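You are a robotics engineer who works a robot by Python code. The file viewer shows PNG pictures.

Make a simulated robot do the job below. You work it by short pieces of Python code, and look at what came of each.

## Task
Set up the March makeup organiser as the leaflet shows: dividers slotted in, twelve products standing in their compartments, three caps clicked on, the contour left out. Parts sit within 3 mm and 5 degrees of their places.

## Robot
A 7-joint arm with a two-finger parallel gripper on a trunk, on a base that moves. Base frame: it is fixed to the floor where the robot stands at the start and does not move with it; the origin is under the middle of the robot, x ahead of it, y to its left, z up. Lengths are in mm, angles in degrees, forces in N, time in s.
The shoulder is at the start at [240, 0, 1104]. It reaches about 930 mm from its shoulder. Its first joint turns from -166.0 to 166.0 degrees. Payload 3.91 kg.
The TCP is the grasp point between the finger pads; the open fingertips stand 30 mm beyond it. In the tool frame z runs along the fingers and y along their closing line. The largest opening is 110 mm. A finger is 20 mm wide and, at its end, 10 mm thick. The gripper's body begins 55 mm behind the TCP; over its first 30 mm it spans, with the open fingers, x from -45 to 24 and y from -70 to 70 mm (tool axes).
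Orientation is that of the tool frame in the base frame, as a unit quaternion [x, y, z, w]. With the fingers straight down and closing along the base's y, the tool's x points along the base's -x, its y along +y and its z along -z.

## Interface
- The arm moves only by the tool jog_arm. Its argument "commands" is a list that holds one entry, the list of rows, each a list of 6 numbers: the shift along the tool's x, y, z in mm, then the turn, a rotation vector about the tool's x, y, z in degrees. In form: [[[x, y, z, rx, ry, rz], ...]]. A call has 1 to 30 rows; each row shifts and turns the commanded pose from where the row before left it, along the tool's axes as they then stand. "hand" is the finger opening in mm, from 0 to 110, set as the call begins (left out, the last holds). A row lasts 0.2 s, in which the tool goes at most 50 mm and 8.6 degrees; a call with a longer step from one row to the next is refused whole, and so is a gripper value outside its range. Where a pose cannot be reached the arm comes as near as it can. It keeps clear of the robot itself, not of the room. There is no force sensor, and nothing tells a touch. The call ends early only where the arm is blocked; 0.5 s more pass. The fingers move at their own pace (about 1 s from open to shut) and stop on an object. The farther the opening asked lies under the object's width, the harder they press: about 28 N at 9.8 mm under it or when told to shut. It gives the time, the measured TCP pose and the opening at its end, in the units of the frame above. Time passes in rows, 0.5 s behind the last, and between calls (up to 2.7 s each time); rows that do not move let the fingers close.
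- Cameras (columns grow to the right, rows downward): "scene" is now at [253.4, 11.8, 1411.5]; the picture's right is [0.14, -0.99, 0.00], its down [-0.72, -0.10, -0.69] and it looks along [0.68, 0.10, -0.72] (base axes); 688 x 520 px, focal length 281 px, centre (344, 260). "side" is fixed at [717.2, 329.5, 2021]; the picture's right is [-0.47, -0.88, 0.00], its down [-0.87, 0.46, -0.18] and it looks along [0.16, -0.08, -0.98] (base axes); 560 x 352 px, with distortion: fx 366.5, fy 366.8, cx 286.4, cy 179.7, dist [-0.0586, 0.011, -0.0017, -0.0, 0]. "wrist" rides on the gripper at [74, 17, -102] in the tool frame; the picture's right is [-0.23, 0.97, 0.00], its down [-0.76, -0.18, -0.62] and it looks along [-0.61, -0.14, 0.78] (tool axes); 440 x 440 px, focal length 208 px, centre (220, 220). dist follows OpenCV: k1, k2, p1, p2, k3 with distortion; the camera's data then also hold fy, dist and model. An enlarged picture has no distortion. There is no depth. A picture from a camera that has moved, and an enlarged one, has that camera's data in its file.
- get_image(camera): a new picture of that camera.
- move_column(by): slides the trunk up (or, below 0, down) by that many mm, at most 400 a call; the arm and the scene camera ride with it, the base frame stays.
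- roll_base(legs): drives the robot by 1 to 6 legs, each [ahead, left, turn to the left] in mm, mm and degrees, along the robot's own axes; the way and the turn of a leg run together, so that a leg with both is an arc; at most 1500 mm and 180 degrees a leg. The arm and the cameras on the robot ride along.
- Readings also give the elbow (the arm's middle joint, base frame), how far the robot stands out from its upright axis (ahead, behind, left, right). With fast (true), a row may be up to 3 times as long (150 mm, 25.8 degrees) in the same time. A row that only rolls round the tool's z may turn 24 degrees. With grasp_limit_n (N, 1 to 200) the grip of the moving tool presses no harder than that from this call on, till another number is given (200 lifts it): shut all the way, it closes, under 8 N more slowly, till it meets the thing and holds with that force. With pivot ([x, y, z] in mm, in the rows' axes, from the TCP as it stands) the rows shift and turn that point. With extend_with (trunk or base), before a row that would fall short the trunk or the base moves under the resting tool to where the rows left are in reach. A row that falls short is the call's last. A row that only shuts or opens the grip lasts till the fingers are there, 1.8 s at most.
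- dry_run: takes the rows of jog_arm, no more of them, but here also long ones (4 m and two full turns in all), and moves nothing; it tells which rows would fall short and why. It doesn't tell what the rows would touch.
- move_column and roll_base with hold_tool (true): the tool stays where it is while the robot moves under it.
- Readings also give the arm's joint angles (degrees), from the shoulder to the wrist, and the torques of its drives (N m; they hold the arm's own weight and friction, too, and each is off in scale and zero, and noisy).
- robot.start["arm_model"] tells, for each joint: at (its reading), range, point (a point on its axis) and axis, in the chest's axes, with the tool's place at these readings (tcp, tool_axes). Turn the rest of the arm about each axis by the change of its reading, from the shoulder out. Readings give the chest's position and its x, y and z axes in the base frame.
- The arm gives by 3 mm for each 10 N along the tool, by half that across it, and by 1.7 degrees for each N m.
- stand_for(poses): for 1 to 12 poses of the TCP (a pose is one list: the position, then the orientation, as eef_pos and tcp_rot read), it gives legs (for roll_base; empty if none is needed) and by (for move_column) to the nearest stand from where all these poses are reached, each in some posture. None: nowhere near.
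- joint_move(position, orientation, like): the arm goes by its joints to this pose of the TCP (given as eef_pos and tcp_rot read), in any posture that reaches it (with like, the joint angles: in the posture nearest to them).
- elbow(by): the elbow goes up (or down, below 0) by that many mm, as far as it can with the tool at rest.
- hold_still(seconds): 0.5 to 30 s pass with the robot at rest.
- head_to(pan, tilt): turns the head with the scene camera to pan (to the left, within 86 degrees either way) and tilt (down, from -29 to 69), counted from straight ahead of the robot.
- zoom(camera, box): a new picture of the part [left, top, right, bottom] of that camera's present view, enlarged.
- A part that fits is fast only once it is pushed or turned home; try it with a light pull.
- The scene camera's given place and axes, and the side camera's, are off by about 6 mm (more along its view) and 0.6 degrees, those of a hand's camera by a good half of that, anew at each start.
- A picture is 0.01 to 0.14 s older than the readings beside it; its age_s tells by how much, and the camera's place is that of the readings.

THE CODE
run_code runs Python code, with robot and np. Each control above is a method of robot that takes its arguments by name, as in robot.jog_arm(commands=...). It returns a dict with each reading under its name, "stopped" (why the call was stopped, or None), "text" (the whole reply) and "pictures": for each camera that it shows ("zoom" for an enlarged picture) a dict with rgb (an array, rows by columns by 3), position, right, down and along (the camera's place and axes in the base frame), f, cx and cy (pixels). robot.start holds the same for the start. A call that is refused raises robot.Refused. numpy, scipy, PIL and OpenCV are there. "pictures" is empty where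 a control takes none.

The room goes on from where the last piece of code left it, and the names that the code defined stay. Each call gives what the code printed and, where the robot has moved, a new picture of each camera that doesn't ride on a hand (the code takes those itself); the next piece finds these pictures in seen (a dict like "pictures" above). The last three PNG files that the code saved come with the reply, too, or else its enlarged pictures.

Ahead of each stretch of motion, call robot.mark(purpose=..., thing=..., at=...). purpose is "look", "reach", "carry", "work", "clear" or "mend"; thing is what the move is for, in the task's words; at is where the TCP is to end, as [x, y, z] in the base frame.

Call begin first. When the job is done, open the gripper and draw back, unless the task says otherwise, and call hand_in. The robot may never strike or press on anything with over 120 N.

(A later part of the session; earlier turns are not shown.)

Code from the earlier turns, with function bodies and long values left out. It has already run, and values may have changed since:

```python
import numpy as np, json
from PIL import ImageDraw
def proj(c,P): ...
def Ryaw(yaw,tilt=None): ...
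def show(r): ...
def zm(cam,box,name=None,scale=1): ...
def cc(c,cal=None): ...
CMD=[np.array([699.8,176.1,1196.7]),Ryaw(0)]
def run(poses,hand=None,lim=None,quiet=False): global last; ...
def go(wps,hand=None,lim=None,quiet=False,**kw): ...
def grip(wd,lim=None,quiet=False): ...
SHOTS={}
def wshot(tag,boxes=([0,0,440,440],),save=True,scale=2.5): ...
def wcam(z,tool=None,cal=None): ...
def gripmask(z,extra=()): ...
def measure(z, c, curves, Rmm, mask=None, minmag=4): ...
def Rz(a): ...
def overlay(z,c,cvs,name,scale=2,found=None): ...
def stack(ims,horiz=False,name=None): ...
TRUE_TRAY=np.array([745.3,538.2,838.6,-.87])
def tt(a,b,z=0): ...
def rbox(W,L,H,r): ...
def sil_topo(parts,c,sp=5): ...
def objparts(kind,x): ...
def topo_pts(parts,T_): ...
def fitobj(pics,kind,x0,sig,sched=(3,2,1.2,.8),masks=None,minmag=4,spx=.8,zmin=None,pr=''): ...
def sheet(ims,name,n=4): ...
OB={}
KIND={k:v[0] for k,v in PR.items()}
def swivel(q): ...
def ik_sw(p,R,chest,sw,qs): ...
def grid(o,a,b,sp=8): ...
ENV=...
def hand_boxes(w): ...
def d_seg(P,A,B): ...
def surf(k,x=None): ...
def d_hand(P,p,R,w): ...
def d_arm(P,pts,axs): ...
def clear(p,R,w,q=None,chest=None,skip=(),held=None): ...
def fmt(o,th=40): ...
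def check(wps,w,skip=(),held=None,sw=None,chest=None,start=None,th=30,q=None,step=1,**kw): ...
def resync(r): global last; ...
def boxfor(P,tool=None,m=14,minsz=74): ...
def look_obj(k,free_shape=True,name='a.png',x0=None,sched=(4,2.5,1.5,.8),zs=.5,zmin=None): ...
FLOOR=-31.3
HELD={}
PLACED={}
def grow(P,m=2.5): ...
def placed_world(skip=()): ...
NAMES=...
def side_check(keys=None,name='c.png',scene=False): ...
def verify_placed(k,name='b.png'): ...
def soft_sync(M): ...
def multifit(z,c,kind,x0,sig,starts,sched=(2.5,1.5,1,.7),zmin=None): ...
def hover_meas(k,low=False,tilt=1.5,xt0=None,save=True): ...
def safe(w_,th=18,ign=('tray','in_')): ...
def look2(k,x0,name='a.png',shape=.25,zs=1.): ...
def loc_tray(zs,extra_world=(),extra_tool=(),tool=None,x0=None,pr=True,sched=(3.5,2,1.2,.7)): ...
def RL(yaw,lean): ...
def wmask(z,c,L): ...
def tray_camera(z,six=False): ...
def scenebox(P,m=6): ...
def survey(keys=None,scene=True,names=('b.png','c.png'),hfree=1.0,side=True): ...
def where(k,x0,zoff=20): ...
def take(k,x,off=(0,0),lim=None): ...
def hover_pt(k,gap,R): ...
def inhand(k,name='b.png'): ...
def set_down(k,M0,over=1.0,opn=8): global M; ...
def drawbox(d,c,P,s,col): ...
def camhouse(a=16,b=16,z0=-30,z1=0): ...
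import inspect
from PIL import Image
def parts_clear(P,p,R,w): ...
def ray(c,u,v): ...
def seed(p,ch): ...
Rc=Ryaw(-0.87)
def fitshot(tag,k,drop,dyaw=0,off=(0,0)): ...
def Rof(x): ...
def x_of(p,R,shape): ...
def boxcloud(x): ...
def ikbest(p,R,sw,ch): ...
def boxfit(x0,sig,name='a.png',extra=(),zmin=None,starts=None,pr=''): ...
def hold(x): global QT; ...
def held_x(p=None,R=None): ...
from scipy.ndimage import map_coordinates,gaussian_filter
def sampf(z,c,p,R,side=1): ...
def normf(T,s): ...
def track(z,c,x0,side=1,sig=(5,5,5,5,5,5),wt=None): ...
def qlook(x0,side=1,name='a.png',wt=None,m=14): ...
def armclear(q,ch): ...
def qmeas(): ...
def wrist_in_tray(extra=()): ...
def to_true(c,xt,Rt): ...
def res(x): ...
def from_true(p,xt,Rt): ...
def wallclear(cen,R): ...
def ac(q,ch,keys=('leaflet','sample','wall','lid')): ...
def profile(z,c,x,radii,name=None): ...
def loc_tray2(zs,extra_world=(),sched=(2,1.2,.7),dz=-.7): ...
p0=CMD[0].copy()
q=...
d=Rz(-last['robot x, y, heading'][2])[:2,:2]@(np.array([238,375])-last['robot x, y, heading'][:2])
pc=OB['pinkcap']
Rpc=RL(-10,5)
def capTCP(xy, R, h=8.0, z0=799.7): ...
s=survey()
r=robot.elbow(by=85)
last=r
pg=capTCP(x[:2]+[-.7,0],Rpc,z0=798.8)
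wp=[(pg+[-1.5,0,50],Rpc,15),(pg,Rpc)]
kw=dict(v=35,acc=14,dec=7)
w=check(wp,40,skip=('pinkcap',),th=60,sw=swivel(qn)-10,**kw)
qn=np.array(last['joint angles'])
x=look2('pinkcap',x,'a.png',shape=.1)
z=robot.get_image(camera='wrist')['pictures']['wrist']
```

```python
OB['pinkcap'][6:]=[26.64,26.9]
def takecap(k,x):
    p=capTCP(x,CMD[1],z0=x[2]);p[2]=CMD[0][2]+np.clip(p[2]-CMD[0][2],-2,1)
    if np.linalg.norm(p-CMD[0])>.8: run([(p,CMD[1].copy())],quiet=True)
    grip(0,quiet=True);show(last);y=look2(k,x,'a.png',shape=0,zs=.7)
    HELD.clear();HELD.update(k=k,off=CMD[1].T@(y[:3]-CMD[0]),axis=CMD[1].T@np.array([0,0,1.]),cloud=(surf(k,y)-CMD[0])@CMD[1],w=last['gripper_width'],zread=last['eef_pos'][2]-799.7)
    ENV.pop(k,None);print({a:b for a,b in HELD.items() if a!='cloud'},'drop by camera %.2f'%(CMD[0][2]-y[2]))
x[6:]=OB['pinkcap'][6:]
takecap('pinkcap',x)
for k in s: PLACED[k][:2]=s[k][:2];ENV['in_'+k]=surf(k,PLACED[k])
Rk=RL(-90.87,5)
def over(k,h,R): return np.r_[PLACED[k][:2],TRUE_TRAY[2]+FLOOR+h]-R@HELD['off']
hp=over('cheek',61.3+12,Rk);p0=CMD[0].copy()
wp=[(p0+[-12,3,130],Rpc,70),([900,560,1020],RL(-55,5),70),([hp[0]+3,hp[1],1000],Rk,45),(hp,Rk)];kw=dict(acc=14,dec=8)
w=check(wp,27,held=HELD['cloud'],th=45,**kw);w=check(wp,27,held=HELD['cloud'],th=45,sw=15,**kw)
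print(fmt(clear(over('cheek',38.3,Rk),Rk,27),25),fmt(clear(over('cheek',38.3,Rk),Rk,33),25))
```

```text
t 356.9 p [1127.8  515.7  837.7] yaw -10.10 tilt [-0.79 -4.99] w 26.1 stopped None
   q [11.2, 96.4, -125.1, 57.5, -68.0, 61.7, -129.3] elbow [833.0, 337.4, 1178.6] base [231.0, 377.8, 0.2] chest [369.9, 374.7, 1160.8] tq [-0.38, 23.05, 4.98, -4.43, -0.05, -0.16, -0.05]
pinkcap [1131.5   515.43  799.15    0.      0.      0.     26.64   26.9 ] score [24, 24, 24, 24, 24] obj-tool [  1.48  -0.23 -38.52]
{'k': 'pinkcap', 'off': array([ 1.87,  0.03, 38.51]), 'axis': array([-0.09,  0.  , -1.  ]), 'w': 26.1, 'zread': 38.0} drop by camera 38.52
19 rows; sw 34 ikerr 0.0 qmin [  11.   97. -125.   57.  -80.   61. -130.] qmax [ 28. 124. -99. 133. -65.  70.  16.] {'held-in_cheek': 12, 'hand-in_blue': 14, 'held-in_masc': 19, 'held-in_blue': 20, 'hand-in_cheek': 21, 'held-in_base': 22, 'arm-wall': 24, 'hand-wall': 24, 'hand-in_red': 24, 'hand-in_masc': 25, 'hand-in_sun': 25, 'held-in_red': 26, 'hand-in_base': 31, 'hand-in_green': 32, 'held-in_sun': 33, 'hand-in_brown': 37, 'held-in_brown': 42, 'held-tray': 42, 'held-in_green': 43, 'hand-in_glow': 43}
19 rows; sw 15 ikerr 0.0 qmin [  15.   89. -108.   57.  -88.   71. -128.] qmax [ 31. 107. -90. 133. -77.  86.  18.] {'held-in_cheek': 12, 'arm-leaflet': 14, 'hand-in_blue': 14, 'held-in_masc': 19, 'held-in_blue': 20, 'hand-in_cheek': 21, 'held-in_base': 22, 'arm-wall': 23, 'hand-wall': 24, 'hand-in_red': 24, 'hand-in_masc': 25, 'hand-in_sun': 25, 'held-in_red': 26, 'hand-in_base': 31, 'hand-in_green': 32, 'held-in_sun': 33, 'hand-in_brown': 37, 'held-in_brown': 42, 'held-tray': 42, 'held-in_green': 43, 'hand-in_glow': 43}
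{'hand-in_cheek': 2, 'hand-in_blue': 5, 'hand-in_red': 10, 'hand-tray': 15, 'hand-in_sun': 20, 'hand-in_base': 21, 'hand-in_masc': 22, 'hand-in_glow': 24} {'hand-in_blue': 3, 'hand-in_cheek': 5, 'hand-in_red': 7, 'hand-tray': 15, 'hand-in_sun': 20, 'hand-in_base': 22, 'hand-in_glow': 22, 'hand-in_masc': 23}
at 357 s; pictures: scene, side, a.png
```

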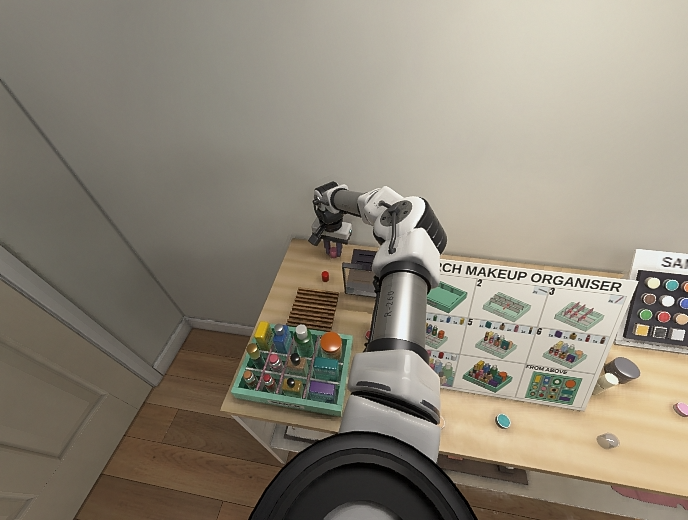

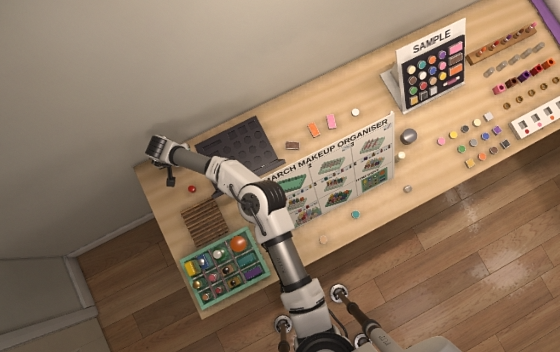

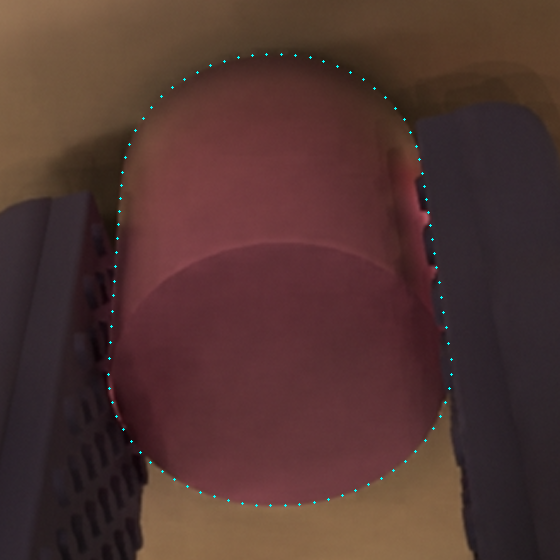

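```python
robot.mark(purpose='carry',thing=NAMES['pinkcap'],at=[float(v) for v in over('cheek',38.3,Rk).round()])
go(wp,**kw)
def capx(k):
    x=OB[k].copy();x[:3]=CMD[0]+CMD[1]@HELD['off'];a=CMD[1]@HELD['axis'];x[3]=0;x[4]=-np.degrees(a[1]);x[5]=np.degrees(a[0]);return x
def capmeas(k,st,xs0=None,zmin=20,fitcap=True,name='a.png',zsig=1.):
    xc0=capx(k);e=np.array(last['eef_pos'])-CMD[0]
    if xs0 is None: xs0=PLACED[st].copy();xs0[:3]+=-e*.8+[.4,0,-.6]
    z=wshot('cap_%d'%len(SHOTS),[boxfor(np.vstack(objparts('jar',xc0)+objparts('stick',xs0)),m=10)],save=False)[0];c=wcam(z,CMD);xc=xc0
    if fitcap:
        B=multifit(z,c,'jar',xc0,[1,1,.5,0,.7,.7,0,0],[(0,0,0),(0,0,-2),(0,0,2)],sched=(1.5,1,.7));xc=B[0][1];print('cap delta',(xc-xc0)[:6],[round(b[0]) for b in B])
    m=gripmask(z,[(grow(p,1.05)-CMD[0])@CMD[1] for p in objparts('jar',xc)]+[(grow(p,1.05)-CMD[0])@CMD[1] for j in PLACED if j!=st and j in KIND and np.linalg.norm((PLACED[j][:2]-c['position'][:2]))<np.linalg.norm(xs0[:2]-c['position'][:2])-10 for p in [q+(xs0[:3]-PLACED[st][:3]) for q in objparts(KIND[j],PLACED[j])]]);best=[]
    for d in ((0,0),(1.5,0),(-1.5,0),(0,1.5),(0,-1.5)):
        x1=xs0.copy();x1[:2]+=d;y=fitobj([(z,c)],'stick',x1,[3,3,zsig,0,0,0]+[0]*6,sched=(2,1.2,.8,.5),pr=None,zmin=xs0[2]+zmin,masks=[m])
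        parts=objparts('stick',y);cv=topo_pts(parts,sil_topo(parts,c));cv=cv+(cv[0][:,2]>xs0[2]+zmin,);i,uv,n=measure(z,c,cv,.6,m);r=np.abs(((proj(c,cv[0][i])-uv)*n).sum(1));best.append((float(np.sum(np.exp(-.5*(r/.7)**2))),y))
    best.sort(key=lambda t:-t[0]);xs=best[0][1]
    print('stick',xs[:3],'vs expected',(xs-xs0)[:3],[round(b[0]) for b in best]);print('stick - cap (xy)',(xs-xc)[:2],'cap rim above stick foot %.2f'%(xc[2]-xs[2]),'width',last['gripper_width'])
    cv=lambda kind,x:topo_pts(objparts(kind,x),sil_topo(objparts(kind,x),c))[0]
    overlay(z,c,[cv('jar',xc),cv('stick',xs)],name,2.2);return xc,xs
xc,xs=capmeas('pinkcap','cheek')
E=zm('scene',scenebox(np.array([tt(a,b,z) for a in(-45,25) for b in(10,80) for z in(0,75)])),'b.png',1.5)
```

```text
t 361.2 p [734.5 584.1 918. ] yaw -90.82 tilt [-4.86  0.2 ] w 26.1 stopped None
   q [24.1, 102.3, -102.6, 133.7, -87.7, 77.1, 18.6] elbow [809.5, 261.7, 1230.4] base [231.0, 377.8, 0.2] chest [371.9, 376.0, 1162.7] tq [-0.42, 12.41, 6.37, -1.06, -0.04, 0.0, -0.08]
   meas-cmd [-0.94  0.07 -1.12] [0.13 0.13 0.05]
cap delta [ 0.07  0.31  0.21  0.    0.14 -0.05] [34, 32, 24]
stick [737.83 582.52 807.05] vs expected [ 1.24  0.03 -0.55] [33, 31, 31, 21, 17]
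Traceback (most recent call last):
  File "code161", line 20, in <module>
    xc,xs=capmeas('pinkcap','cheek')
          ~~~~~~~^^^^^^^^^^^^^^^^^^^
  File "code161", line 17, in capmeas
    print('stick',xs[:3],'vs expected',(xs-xs0)[:3],[round(b[0]) for b in best]);print('stick - cap (xy)',(xs-xc)[:2],'cap rim above stick foot %.2f'%(xc[2]-xs[2]),'width',last['gripper_width'])
                                                                                                           ~~^~~
ValueError: operands could not be broadcast together with shapes (12,) (8,)
at 361 s; pictures: scene, side, 901_zoom.png
```

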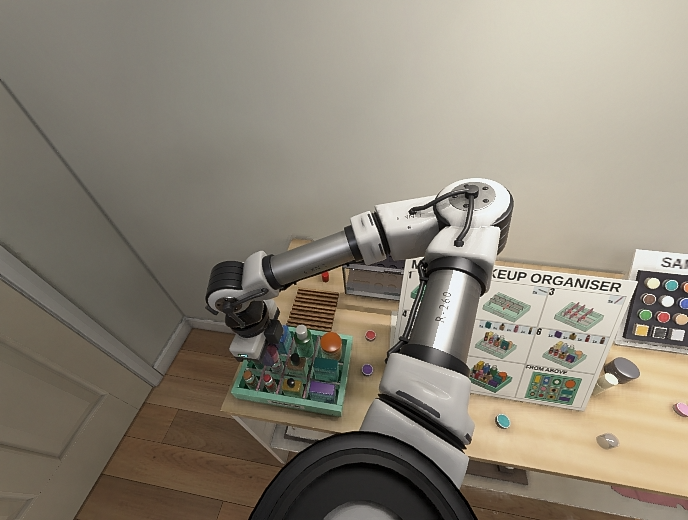

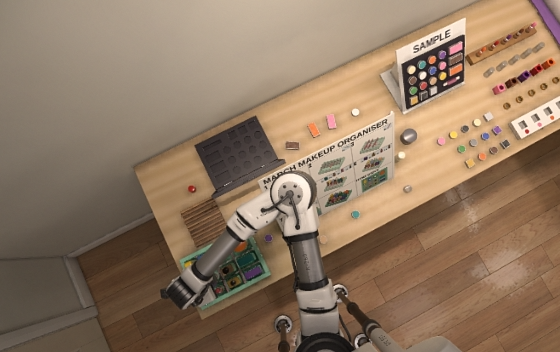

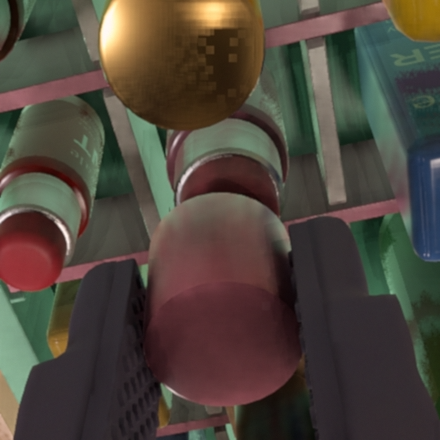

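```python
def capmeas(k,st,xs0=None,zmin=20,fitcap=True,name='a.png',zsig=1.):
    xc0=capx(k);e=np.array(last['eef_pos'])-CMD[0]
    if xs0 is None: xs0=PLACED[st].copy();xs0[:3]+=-e*.8+[.4,0,-.6]
    z=wshot('cap_%d'%len(SHOTS),[boxfor(np.vstack(objparts('jar',xc0)+objparts('stick',xs0)),m=10)],save=False)[0];c=wcam(z,CMD);xc=xc0
    if fitcap:
        B=multifit(z,c,'jar',xc0,[1,1,.5,0,.7,.7,0,0],[(0,0,0),(0,0,-2),(0,0,2)],sched=(1.5,1,.7));xc=B[0][1];print('cap delta',(xc-xc0)[:6],[round(b[0]) for b in B])
    m=gripmask(z,[(grow(p,1.05)-CMD[0])@CMD[1] for p in objparts('jar',xc)]+[(grow(p,1.05)-CMD[0])@CMD[1] for j in PLACED if j!=st and j in KIND and np.linalg.norm((PLACED[j][:2]-c['position'][:2]))<np.linalg.norm(xs0[:2]-c['position'][:2])-10 for p in [q+(xs0[:3]-PLACED[st][:3]) for q in objparts(KIND[j],PLACED[j])]]);best=[]
    for d in ((0,0),(1.5,0),(-1.5,0),(0,1.5),(0,-1.5)):
        x1=xs0.copy();x1[:2]+=d;y=fitobj([(z,c)],'stick',x1,[3,3,zsig,0,0,0]+[0]*6,sched=(2,1.2,.8,.5),pr=None,zmin=xs0[2]+zmin,masks=[m])
        parts=objparts('stick',y);cv=topo_pts(parts,sil_topo(parts,c));cv=cv+(cv[0][:,2]>xs0[2]+zmin,);i,uv,n=measure(z,c,cv,.6,m);r=np.abs(((proj(c,cv[0][i])-uv)*n).sum(1));best.append((float(np.sum(np.exp(-.5*(r/.7)**2))),y))
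    best.sort(key=lambda t:-t[0]);xs=best[0][1]
    print('stick',xs[:3],'vs expected',(xs-xs0)[:3],[round(b[0]) for b in best]);print('stick - cap (xy)',xs[:2]-xc[:2],'cap rim above stick foot %.2f'%(xc[2]-xs[2]),'width',last['gripper_width'])
    cv=lambda kind,x:topo_pts(objparts(kind,x),sil_topo(objparts(kind,x),c))[0]
    overlay(z,c,[cv('jar',xc),cv('stick',xs),rings(xs)],name,2.2);return xc,xs
def rings(x):
    t=np.linspace(0,2*np.pi,50);return np.vstack([np.c_[x[0]+d/2*np.cos(t),x[1]+d/2*np.sin(t),0*t+x[2]+h] for d,h in((x[6],x[7]),(x[8],x[9]))])
OB['cheek'][9]=51.5;PLACED['cheek'][6:]=OB['cheek'][6:]
xc,xs=capmeas('pinkcap','cheek')
E=zm('scene',scenebox(np.array([tt(a,b,z) for a in(-45,25) for b in(10,80) for z in(0,75)])),'b.png',1.5)
```

```text
cap delta [ 0.06  0.31  0.21  0.    0.15 -0.04] [33, 32, 24]
stick [737.87 582.37 807.75] vs expected [ 1.28 -0.11  0.15] [35, 35, 34, 32, 16]
stick - cap (xy) [ 2.37 -0.48] cap rim above stick foot 73.06 width 26.1
at 361 s; pictures: a.png, b.png
```

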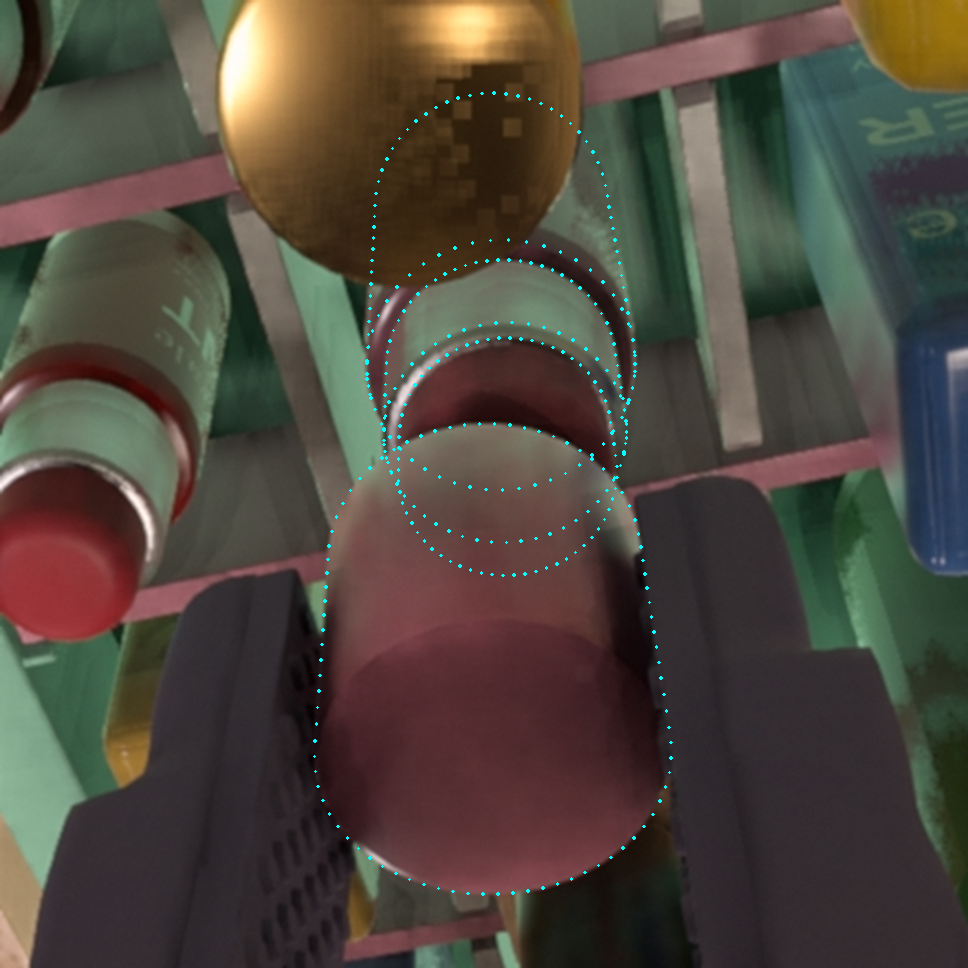

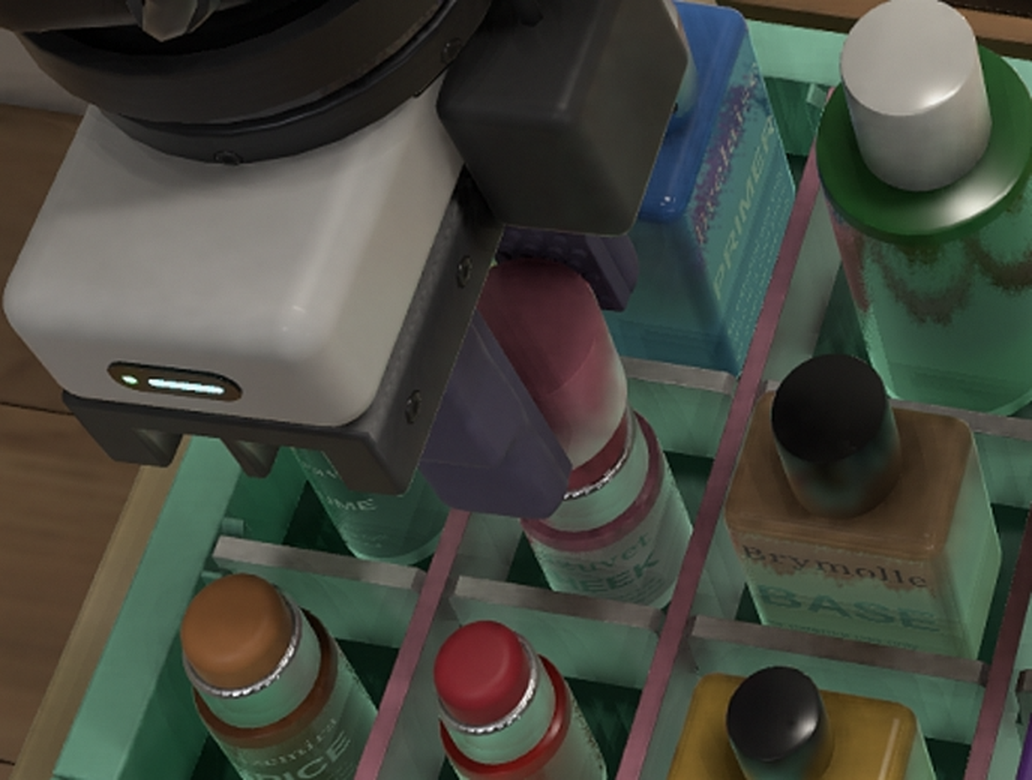

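```python
def handpts(p,R,w):
    h=w/2;B=[(-22,22,-58,58,-105,-53),(-46,-22,-25,25,-110,-62),(-10,10,-h-16,h+16,-70,-45)]
    for s_ in(1,-1): B+=[(-10.3,10.3,min(s_*h,s_*(h+10.7)),max(s_*h,s_*(h+10.7)),3,30.5),(-10.3,10.3,min(s_*h,s_*(h+15.5)),max(s_*h,s_*(h+15.5)),-55,3)]
    out=[np.array([[a,b,c] for a in b_[:2] for b in b_[2:4] for c in b_[4:]])@R.T+p for b_ in B];return out
def scenemeas(k,st,xc,xs,axis,name='b.png'):
    x0=PLACED[st].copy();E=zm('scene',scenebox(np.array([x0[:3]+[a,b,z] for a in(-30,30) for b in(-30,30) for z in(20,100)])));c=cc(E)
    x0[:3]+=[-.5,-.7,1.5];sh=x0[:3]-xs[:3];hp_=handpts(CMD[0]+sh,CMD[1],last['gripper_width']);far=c['position']
    hp_=[p for p in hp_ if np.linalg.norm(p.mean(0)-far)<np.linalg.norm(xc[:3]+sh+[0,0,13]-far)+(0 if axis=='b' else -8) ]
    cap0=xc.copy();cap0[:3]+=sh
    others=[grow(p,1.05) for j in PLACED if j!=st and np.linalg.norm(PLACED[j][:2]-far[:2])<np.linalg.norm(x0[:2]-far[:2]) for p in objparts(KIND[j],PLACED[j])]
    m=wmask(E,c,hp_+others+[grow(p,1.03) for p in objparts('jar',cap0)])
    ys=fitobj([(E,c)],'stick',x0,[2,2,0,0,0,0]+[0]*6,sched=(1.5,1,.7),pr=None,zmin=x0[2]+31,masks=[m])
    cap0[:3]=xc[:3]+ys[:3]-xs[:3];m=wmask(E,c,hp_+others)
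    yc=fitobj([(E,c)],'jar',cap0,[2*(axis=='a'),2*(axis=='b'),1,0,0,0,0,0],sched=(1.5,1,.7),pr=None,masks=[m])
    print('scene: stick - cap (xy)',ys[:2]-yc[:2],'rim above foot %.2f'%(yc[2]-ys[2]))
    cv=lambda kind,x:topo_pts(objparts(kind,x),sil_topo(objparts(kind,x),c))[0]
    overlay(E,c,[cv('jar',yc),cv('stick',ys)],name,1.6);return ys[:2]-yc[:2]
def setcap(xc):
    HELD['off']=CMD[1].T@(xc[:3]-CMD[0])
setcap(xc)
d=np.r_[xs[:2]-xc[:2],0];h=xc[2]-xs[2];p=CMD[0].copy()
run([(p+d*.7+[0,0,-2],Rk),(p+d+[0,0,-(h-63.5)*.7],Rk),(p+d+[0,0,-(h-63.5)],Rk)])
xc,xs=capmeas('pinkcap','cheek')
ds=scenemeas('pinkcap','cheek',xc,xs,'b')
```

```text
t 362.2 p [735.6 582.5 907.9] yaw -90.82 tilt [-5.02  0.36] w 26.1 stopped None
   q [23.8, 101.5, -104.1, 133.1, -89.1, 76.6, 18.5] elbow [810.3, 263.5, 1227.3] base [231.0, 377.8, 0.2] chest [372.0, 376.0, 1162.7] tq [0.02, 12.98, 7.12, -0.8, 0.1, 0.0, 0.07]
   meas-cmd [-2.21 -1.05 -1.66] [-0.03  0.29  0.05]
cap delta [-0.01 -0.07 -0.03  0.   -0.03  0.  ] [32, 27, 27]
stick [737.69 581.94 807.97] vs expected [ 0.09 -1.44 -0.06] [16, 15, 15, 15, 8]
stick - cap (xy) [-0.17 -0.36] cap rim above stick foot 63.26 width 26.1
scene: stick - cap (xy) [-0.17  0.87] rim above foot 61.52
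at 362 s; pictures: scene, side, a.png, b.png
```

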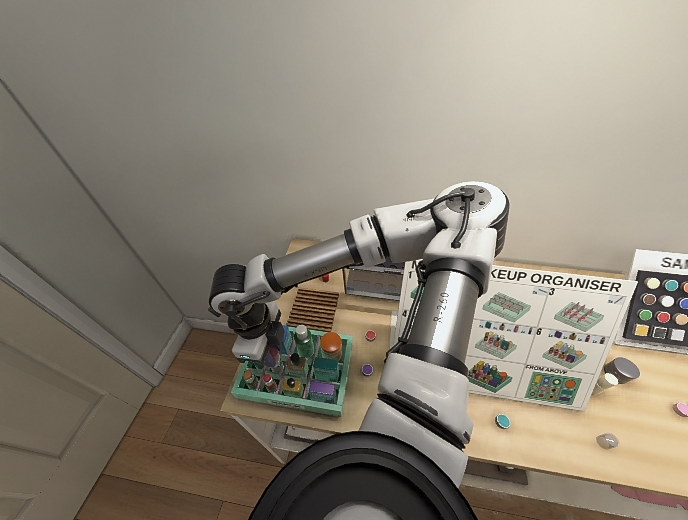

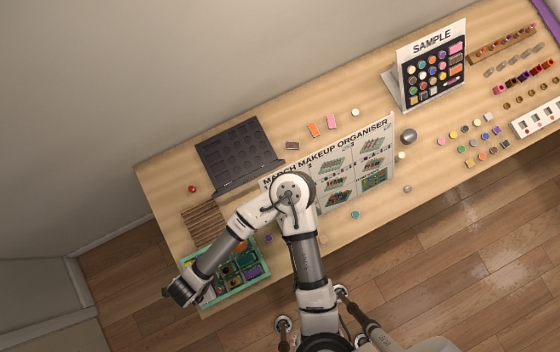

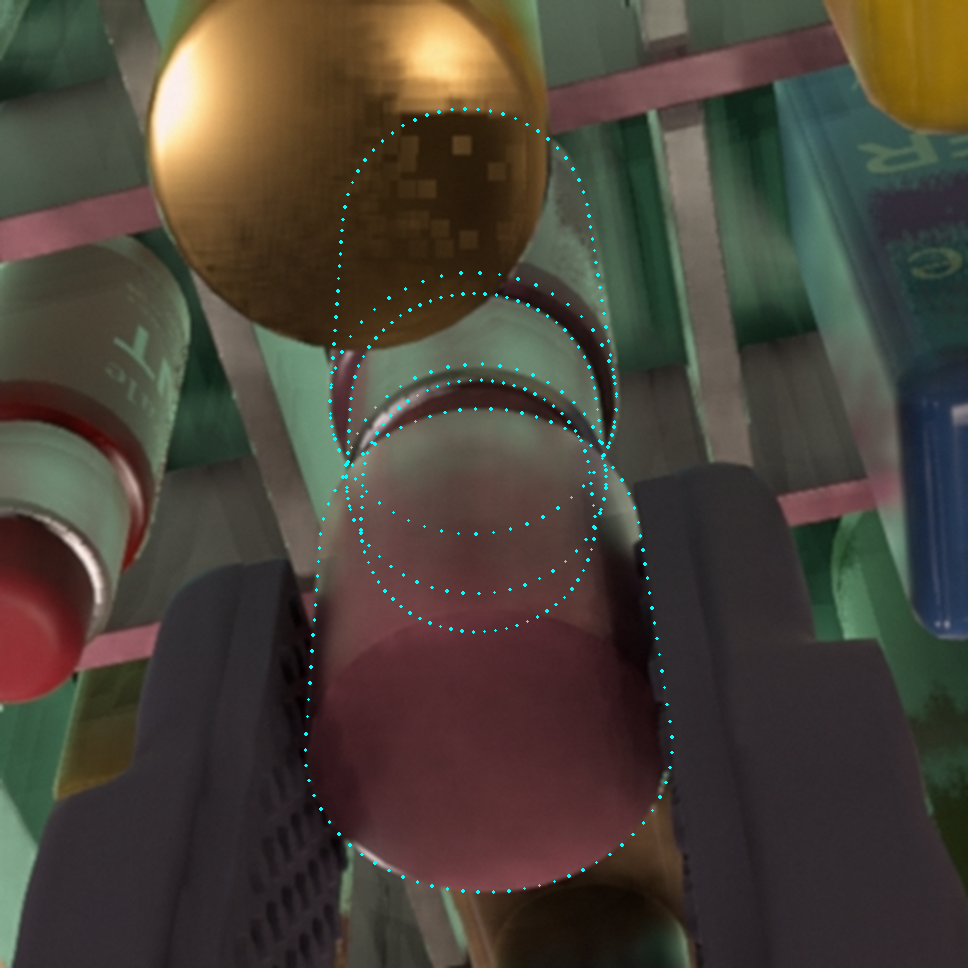

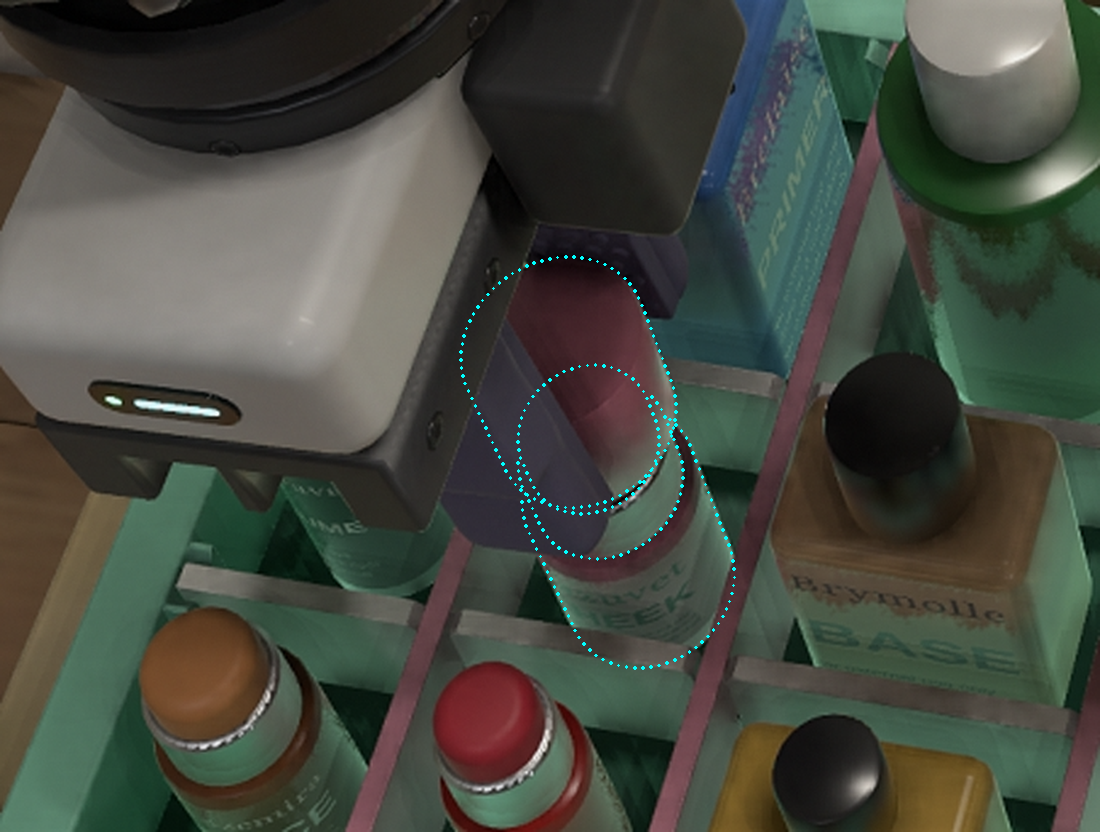

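```python
def fuse(xc,xs,ds,hs,hp,sp=1.2):
    cw=wcam(SHOTS[[k for k in SHOTS if k.startswith('cap_')][-1]][0],CMD)['position'];rw=xc[:3]-cw;rw/=np.linalg.norm(rw)
    cs=np.array(robot.get_image(camera='scene')['pictures']['scene']['position']);rs=xc[:3]-cs;rs/=np.linalg.norm(rs)
    Dw=xs[:3]-xc[:3];Ds=np.r_[ds,-hs];Pw=np.eye(3)-np.outer(rw,rw);Ps=np.eye(3)-np.outer(rs,rs)
    A=np.vstack([Pw/.25,rw[None]/2.5,Ps/.35,[[0,0,1/sp]]]);y=np.r_[Pw@Dw/.25,rw@Dw/2.5,Ps@Ds/.35,-hp/sp];D=np.linalg.lstsq(A,y,rcond=None)[0]
    print('fused stick - cap',D[:2],'rim above foot %.2f'%-D[2],'(by reading %.2f)'%hp);return D
src=inspect.getsource(scenemeas).replace("return ys[:2]-yc[:2]","return ys[:2]-yc[:2],yc[2]-ys[2]");exec(src)
hread=lambda:last['eef_pos'][2]-HELD['zread']-(TRUE_TRAY[2]+FLOOR)
D=fuse(xc,xs,ds,61.52,hread())
p=CMD[0].copy();d=np.r_[D[:2],0];dz=-D[2]-54.2
run([(p+d+[0,0,-dz*.25],Rk),(p+d+[0,0,-dz*.7],Rk),(p+d+[0,0,-dz],Rk)])
xc,xs=capmeas('pinkcap','cheek',fitcap=False)
ds,hs=scenemeas('pinkcap','cheek',xc,xs,'b');D=fuse(xc,xs,ds,hs,hread())
```

```text
fused stick - cap [-0.01  0.74] rim above foot 61.69 (by reading 62.60)
t 363.3 p [735.4 582.8 903.8] yaw -90.82 tilt [-4.86  0.2 ] w 26.1 stopped None
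   q [23.5, 101.1, -105.0, 132.9, -90.0, 76.2, 18.7] elbow [811.0, 267.6, 1221.6] base [231.0, 377.8, 0.2] chest [371.9, 376.0, 1162.7] tq [-0.56, 12.81, 6.45, -1.04, -0.01, -0.02, 0.11]
   meas-cmd [-2.39 -1.49  1.73] [0.13 0.13 0.05]
stick [737.86 581.81 805.47] vs expected [ 0.1  -1.92  0.15] [11, 11, 11, 9, 8]
stick - cap (xy) [-0.  -1.3] cap rim above stick foot 58.30 width 26.1
scene: stick - cap (xy) [-0.   -0.97] rim above foot 58.38
fused stick - cap [-0.02 -1.13] rim above foot 58.12 (by reading 58.50)
at 363 s; pictures: scene, side, a.png, b.png
```

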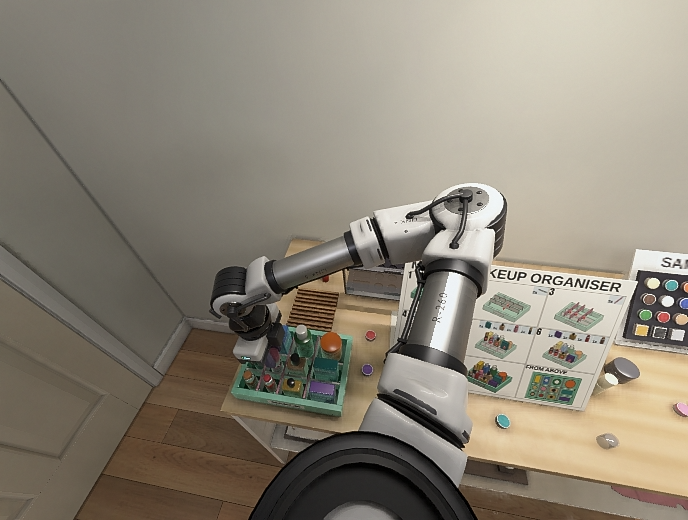

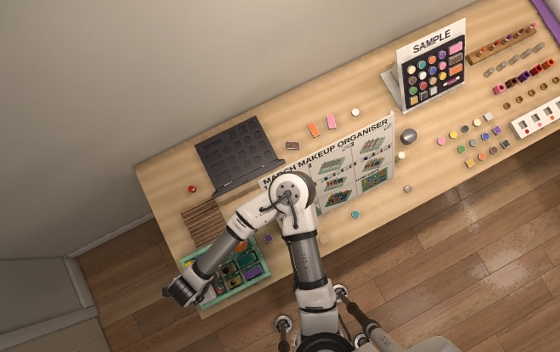

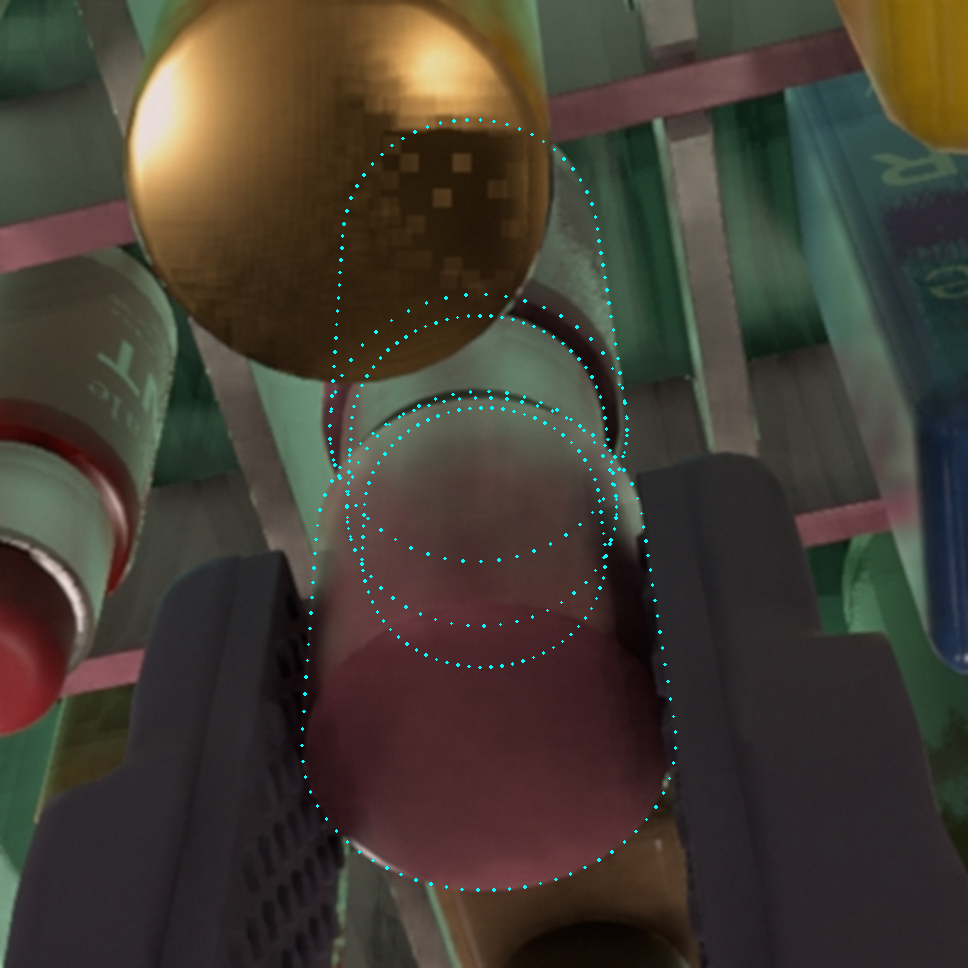

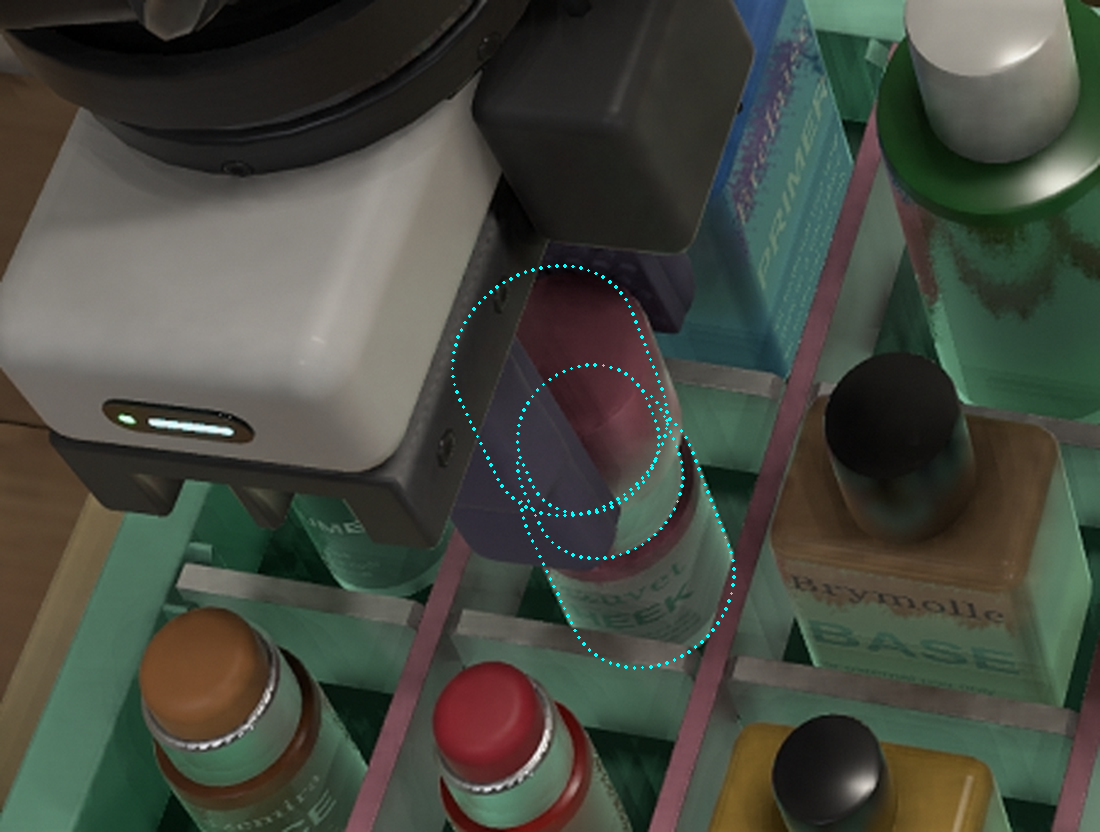

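```python
def edge_off(z,c,cen,r,hs,side,span=3.5):
    # lateral offset (mm, outward positive) of a vertical cylinder's outline, on the given side as seen from the camera
    v=cen[:2]-c['position'][:2];dist=np.linalg.norm(v);v/=dist;lat=np.array([v[1],-v[0]])*side;al=np.arcsin(r/dist);n=lat*np.cos(al)-v*np.sin(al)
    ts=np.arange(-span,span,.05);I=z['rgb'].astype(float);V=[]
    for h in hs:
        q=proj(c,np.c_[cen[0]+n[0]*(r+ts),cen[1]+n[1]*(r+ts),0*ts+h]);V.append(np.array([map_coordinates(I[...,k],[q[:,1]-.5,q[:,0]-.5],order=1) for k in range(3)]).T)
    V=np.array(V);g=np.linalg.norm(np.gradient(gaussian_filter(V,(0,2,0)),axis=1),axis=2).mean(0)*20
    pk=[(round(float(ts[i]),2),int(g[i])) for i in range(1,len(g)-1) if g[i]>g[i-1] and g[i]>=g[i+1] and g[i]>.3*g.max()];return n.round(2),pk,V
def scene_align(st,h,r,hb=(22,36),hc=(2,22)):
    x0=PLACED[st];E=zm('scene',scenebox(np.array([x0[:3]+[a,b,z] for a in(-30,30) for b in(-30,30) for z in(20,100)])));c=cc(E);cen=x0[:3]+[-.5,-.7,1.5];ims=[]
    for side in (1,-1):
        n,p1,V1=edge_off(E,c,cen,r,cen[2]+np.arange(*hb,.25),side);n,p2,V2=edge_off(E,c,cen,r,cen[2]+h+np.arange(*hc,.25),side);print('side',side,'n',n,'body',p1,'cap',p2)
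        n,_,V=edge_off(E,c,cen,r,cen[2]+np.arange(95,10,-.125),side,span=8);ims.append(Image.fromarray(np.clip(V*1.5,0,255).astype(np.uint8)))
    stack(ims,True,'b.png');return E,c
E,c=scene_align('cheek',58,13.32)
z=SHOTS[[k for k in SHOTS if k.startswith('cap_')][-1]][0];c=wcam(z,CMD);xc=capx('pinkcap');ims=[]
for side in (1,-1):
    n,p1,V1=edge_off(z,c,xc[:3],13.32,xc[2]-58+np.arange(30,38,.25),side);n,p2,V2=edge_off(z,c,xc[:3],13.32,xc[2]+np.arange(1,8,.25),side);print('wrist side',side,n,'body',p1,'cap',p2)
    n,_,V=edge_off(z,c,xc[:3],13.32,xc[2]-58+np.arange(95,10,-.125),side,span=8);ims.append(Image.fromarray(np.clip(V*1.5,0,255).astype(np.uint8)))
stack(ims,True,'a.png')
```

```text
side 1 n [ 0.59 -0.81] body [(-2.3, 84), (-0.35, 115), (0.2, 208)] cap [(0.3, 70), (0.9, 160)]
side -1 n [-0.66  0.75] body [(-0.95, 19), (-0.1, 18), (0.45, 48), (1.7, 17), (2.3, 18), (3.2, 14)] cap [(-3.35, 3), (-2.65, 6), (-2.3, 7), (-1.8, 11), (-1.25, 11), (-0.9, 9), (-0.55, 11), (0.1, 8), (0.55, 9), (0.9, 9), (1.55, 8), (2.3, 7), (2.55, 7), (2.85, 7), (3.3, 11)]
wrist side 1 [-0.94  0.35] body [(-3.0, 36), (-1.85, 65), (-0.95, 37), (0.25, 109)] cap [(-0.55, 50), (0.2, 36), (1.7, 84), (2.5, 46), (2.65, 46)]
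wrist side -1 [ 1.   -0.05] body [(-3.25, 61), (-2.4, 98), (-0.45, 144), (0.1, 160)] cap [(-1.25, 55), (-0.7, 95), (-0.1, 126)]
at 363 s; pictures: b.png, a.png
```

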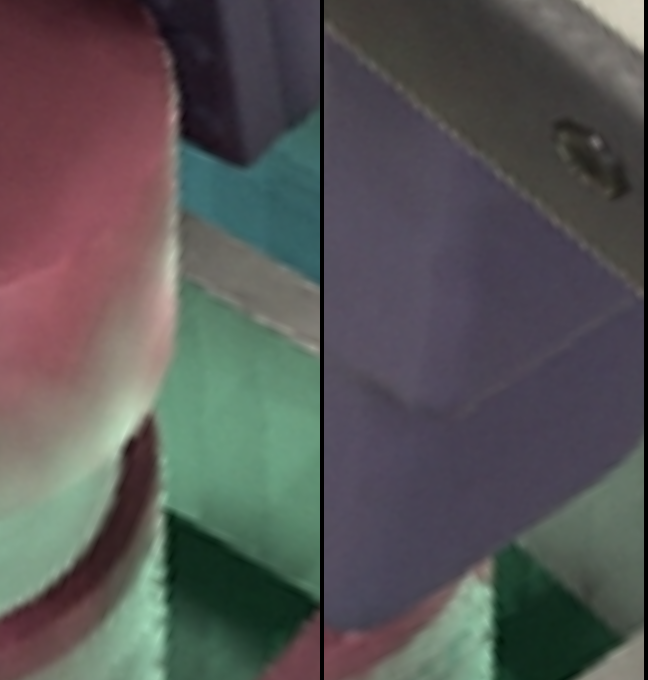

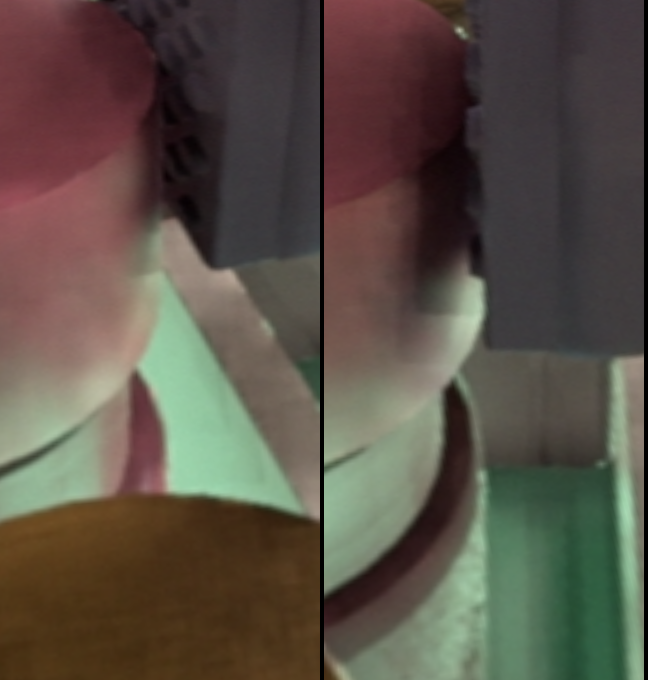

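```python
def strips(k,st,h,r=None,hb=(24,36),name='a.png'):
    r=r or OB[k][6]/2;x0=PLACED[st];xc=capx(k);ims=[]
    E=zm('scene',scenebox(np.array([x0[:3]+[a,b,z] for a in(-30,30) for b in(-30,30) for z in(20,100)])));c=cc(E);cen=x0[:3]+[-.5,-.7,1.5]
    xs0=xc.copy();xs0[2]-=h;xs0[7]=h+27
    z=wshot('cap_%d'%len(SHOTS),[boxfor(np.vstack(objparts('jar',xs0)),m=12)],save=False)[0];cw=wcam(z,CMD)
    for nm,zz,cam,ce,hbb in (('scene',E,c,cen,hb),('wrist',z,cw,xs0[:3],(28,37))):
        for side in (1,-1):
            n,p1,_=edge_off(zz,cam,ce,r,ce[2]+np.arange(*hbb,.25),side,2.5);n,p2,_=edge_off(zz,cam,ce,r,ce[2]+h+np.arange(1,20 if nm=='scene' else 7,.25),side,2.5);print(nm,'n',n,'body',p1[-3:],'cap',p2[-3:])
            n,_,V=edge_off(zz,cam,ce,r,ce[2]+np.arange(95,10,-.125),side,span=7);I=Image.fromarray(np.clip(V*1.5,0,255).astype(np.uint8));d=ImageDraw.Draw(I)
            for yy_ in range(0,680,16): d.line([140,yy_,140,yy_+1],fill=(0,255,255))
            ims.append(I)
    stack(ims,True,name);return E,z
p=CMD[0].copy();d=np.array([.05,1.0,0]);dz=3.6
run([(p+d+[0,0,-dz*.4],Rk),(p+d+[0,0,-dz],Rk)]);print('rim by reading',hread())
E,z=strips('pinkcap','cheek',hread()-.5)
```

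```text
t 364.0 p [736.6 584.5 899.2] yaw -90.82 tilt [-4.86  0.2 ] w 26.1 stopped None
   q [23.1, 100.8, -105.6, 132.6, -90.5, 76.0, 18.8] elbow [810.8, 266.9, 1220.1] base [231.0, 377.8, 0.2] chest [371.9, 376.0, 1162.7] tq [-0.15, 12.5, 6.62, -1.47, 0.0, -0.03, -0.04]
   meas-cmd [-1.24 -0.79  0.73] [0.13 0.13 0.05]
rim by reading 53.89999999999998
scene n [ 0.59 -0.81] body [(-2.3, 76), (-0.35, 113), (0.2, 195)] cap [(-0.75, 65), (-0.15, 157)]
scene n [-0.66  0.75] body [(1.1, 5), (1.8, 9), (2.3, 7)] cap [(1.3, 5), (1.75, 8), (2.15, 8)]
wrist n [-0.94  0.35] body [(1.25, 7), (2.05, 5), (2.25, 6)] cap [(-0.0, 89), (0.8, 47), (1.8, 109)]
wrist n [ 1.   -0.05] body [(-0.85, 113), (-0.45, 129), (0.05, 195)] cap [(-1.25, 67), (-0.75, 97), (-0.05, 152)]
at 364 s; pictures: scene, side, a.png
```

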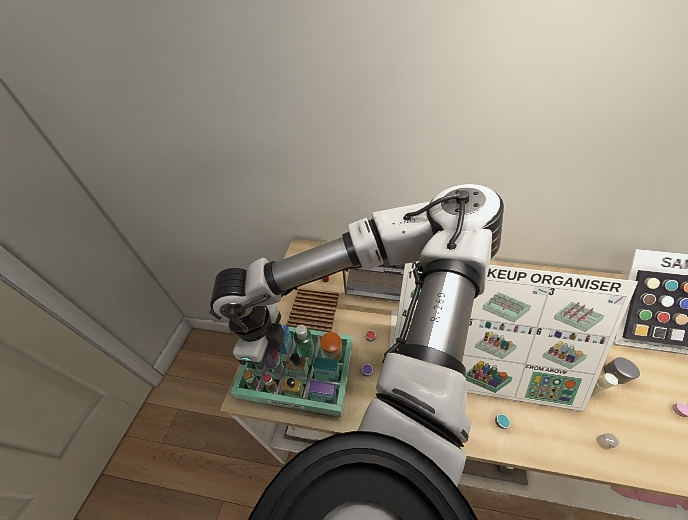

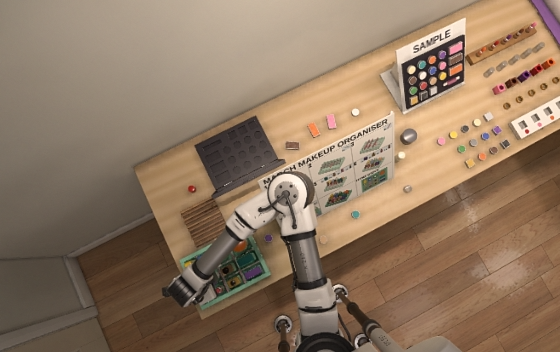

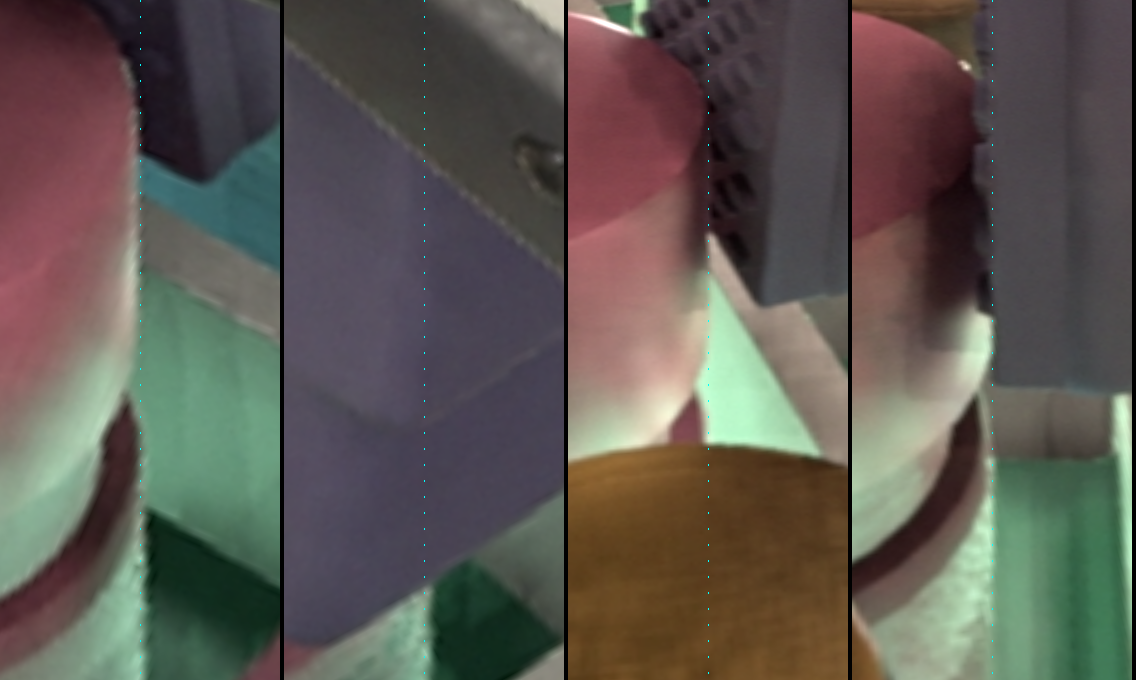

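```python
robot.mark(purpose='work',thing=NAMES['pinkcap'],at=[float(v) for v in (CMD[0]-[0,0,16]).round()])
p=CMD[0].copy();d=np.array([0,-.2,0])
run([(p+d+[0,0,-z_],Rk) for z_ in (2.5,6,10,13.5,15.5)]);print('rim by reading',hread())
E,z=strips('pinkcap','cheek',hread()-.5,hb=(22,32))
Image.fromarray(E['rgb']).resize((1100,831),Image.LANCZOS).save('b.png');Image.fromarray(z['rgb']).resize((800,800),Image.LANCZOS).save('c.png')
```

```text
t 365.3 p [735.2 584.4 886.8] yaw -90.81 tilt [-4.94  0.12] w 26.1 stopped None
   q [22.5, 99.8, -107.5, 132.1, -92.4, 75.3, 19.3] elbow [816.0, 271.6, 1213.5] base [230.9, 377.8, 0.2] chest [371.6, 375.8, 1163.0] tq [-0.95, 11.7, 3.93, -0.64, -0.04, -0.43, -0.01]
   meas-cmd [-2.64 -0.69  3.83] [0.05 0.05 0.06]
rim by reading 41.499999999999886
scene n [ 0.59 -0.81] body [(-1.6, 109), (-0.65, 109), (-0.1, 263)] cap [(-0.8, 48), (-0.25, 83)]
scene n [-0.66  0.75] body [(1.35, 4), (1.75, 5), (2.25, 4)] cap [(0.9, 11), (1.7, 8), (2.25, 8)]
wrist n [-0.94  0.35] body [(1.55, 5), (1.95, 5), (2.15, 5)] cap [(-0.0, 61), (0.5, 19), (1.65, 56)]
wrist n [ 1.   -0.05] body [(-1.65, 73), (-0.25, 152), (0.2, 152)] cap [(-1.25, 70), (-0.75, 102), (-0.05, 153)]
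at 365 s; pictures: scene, side, a.png, b.png, c.png
```

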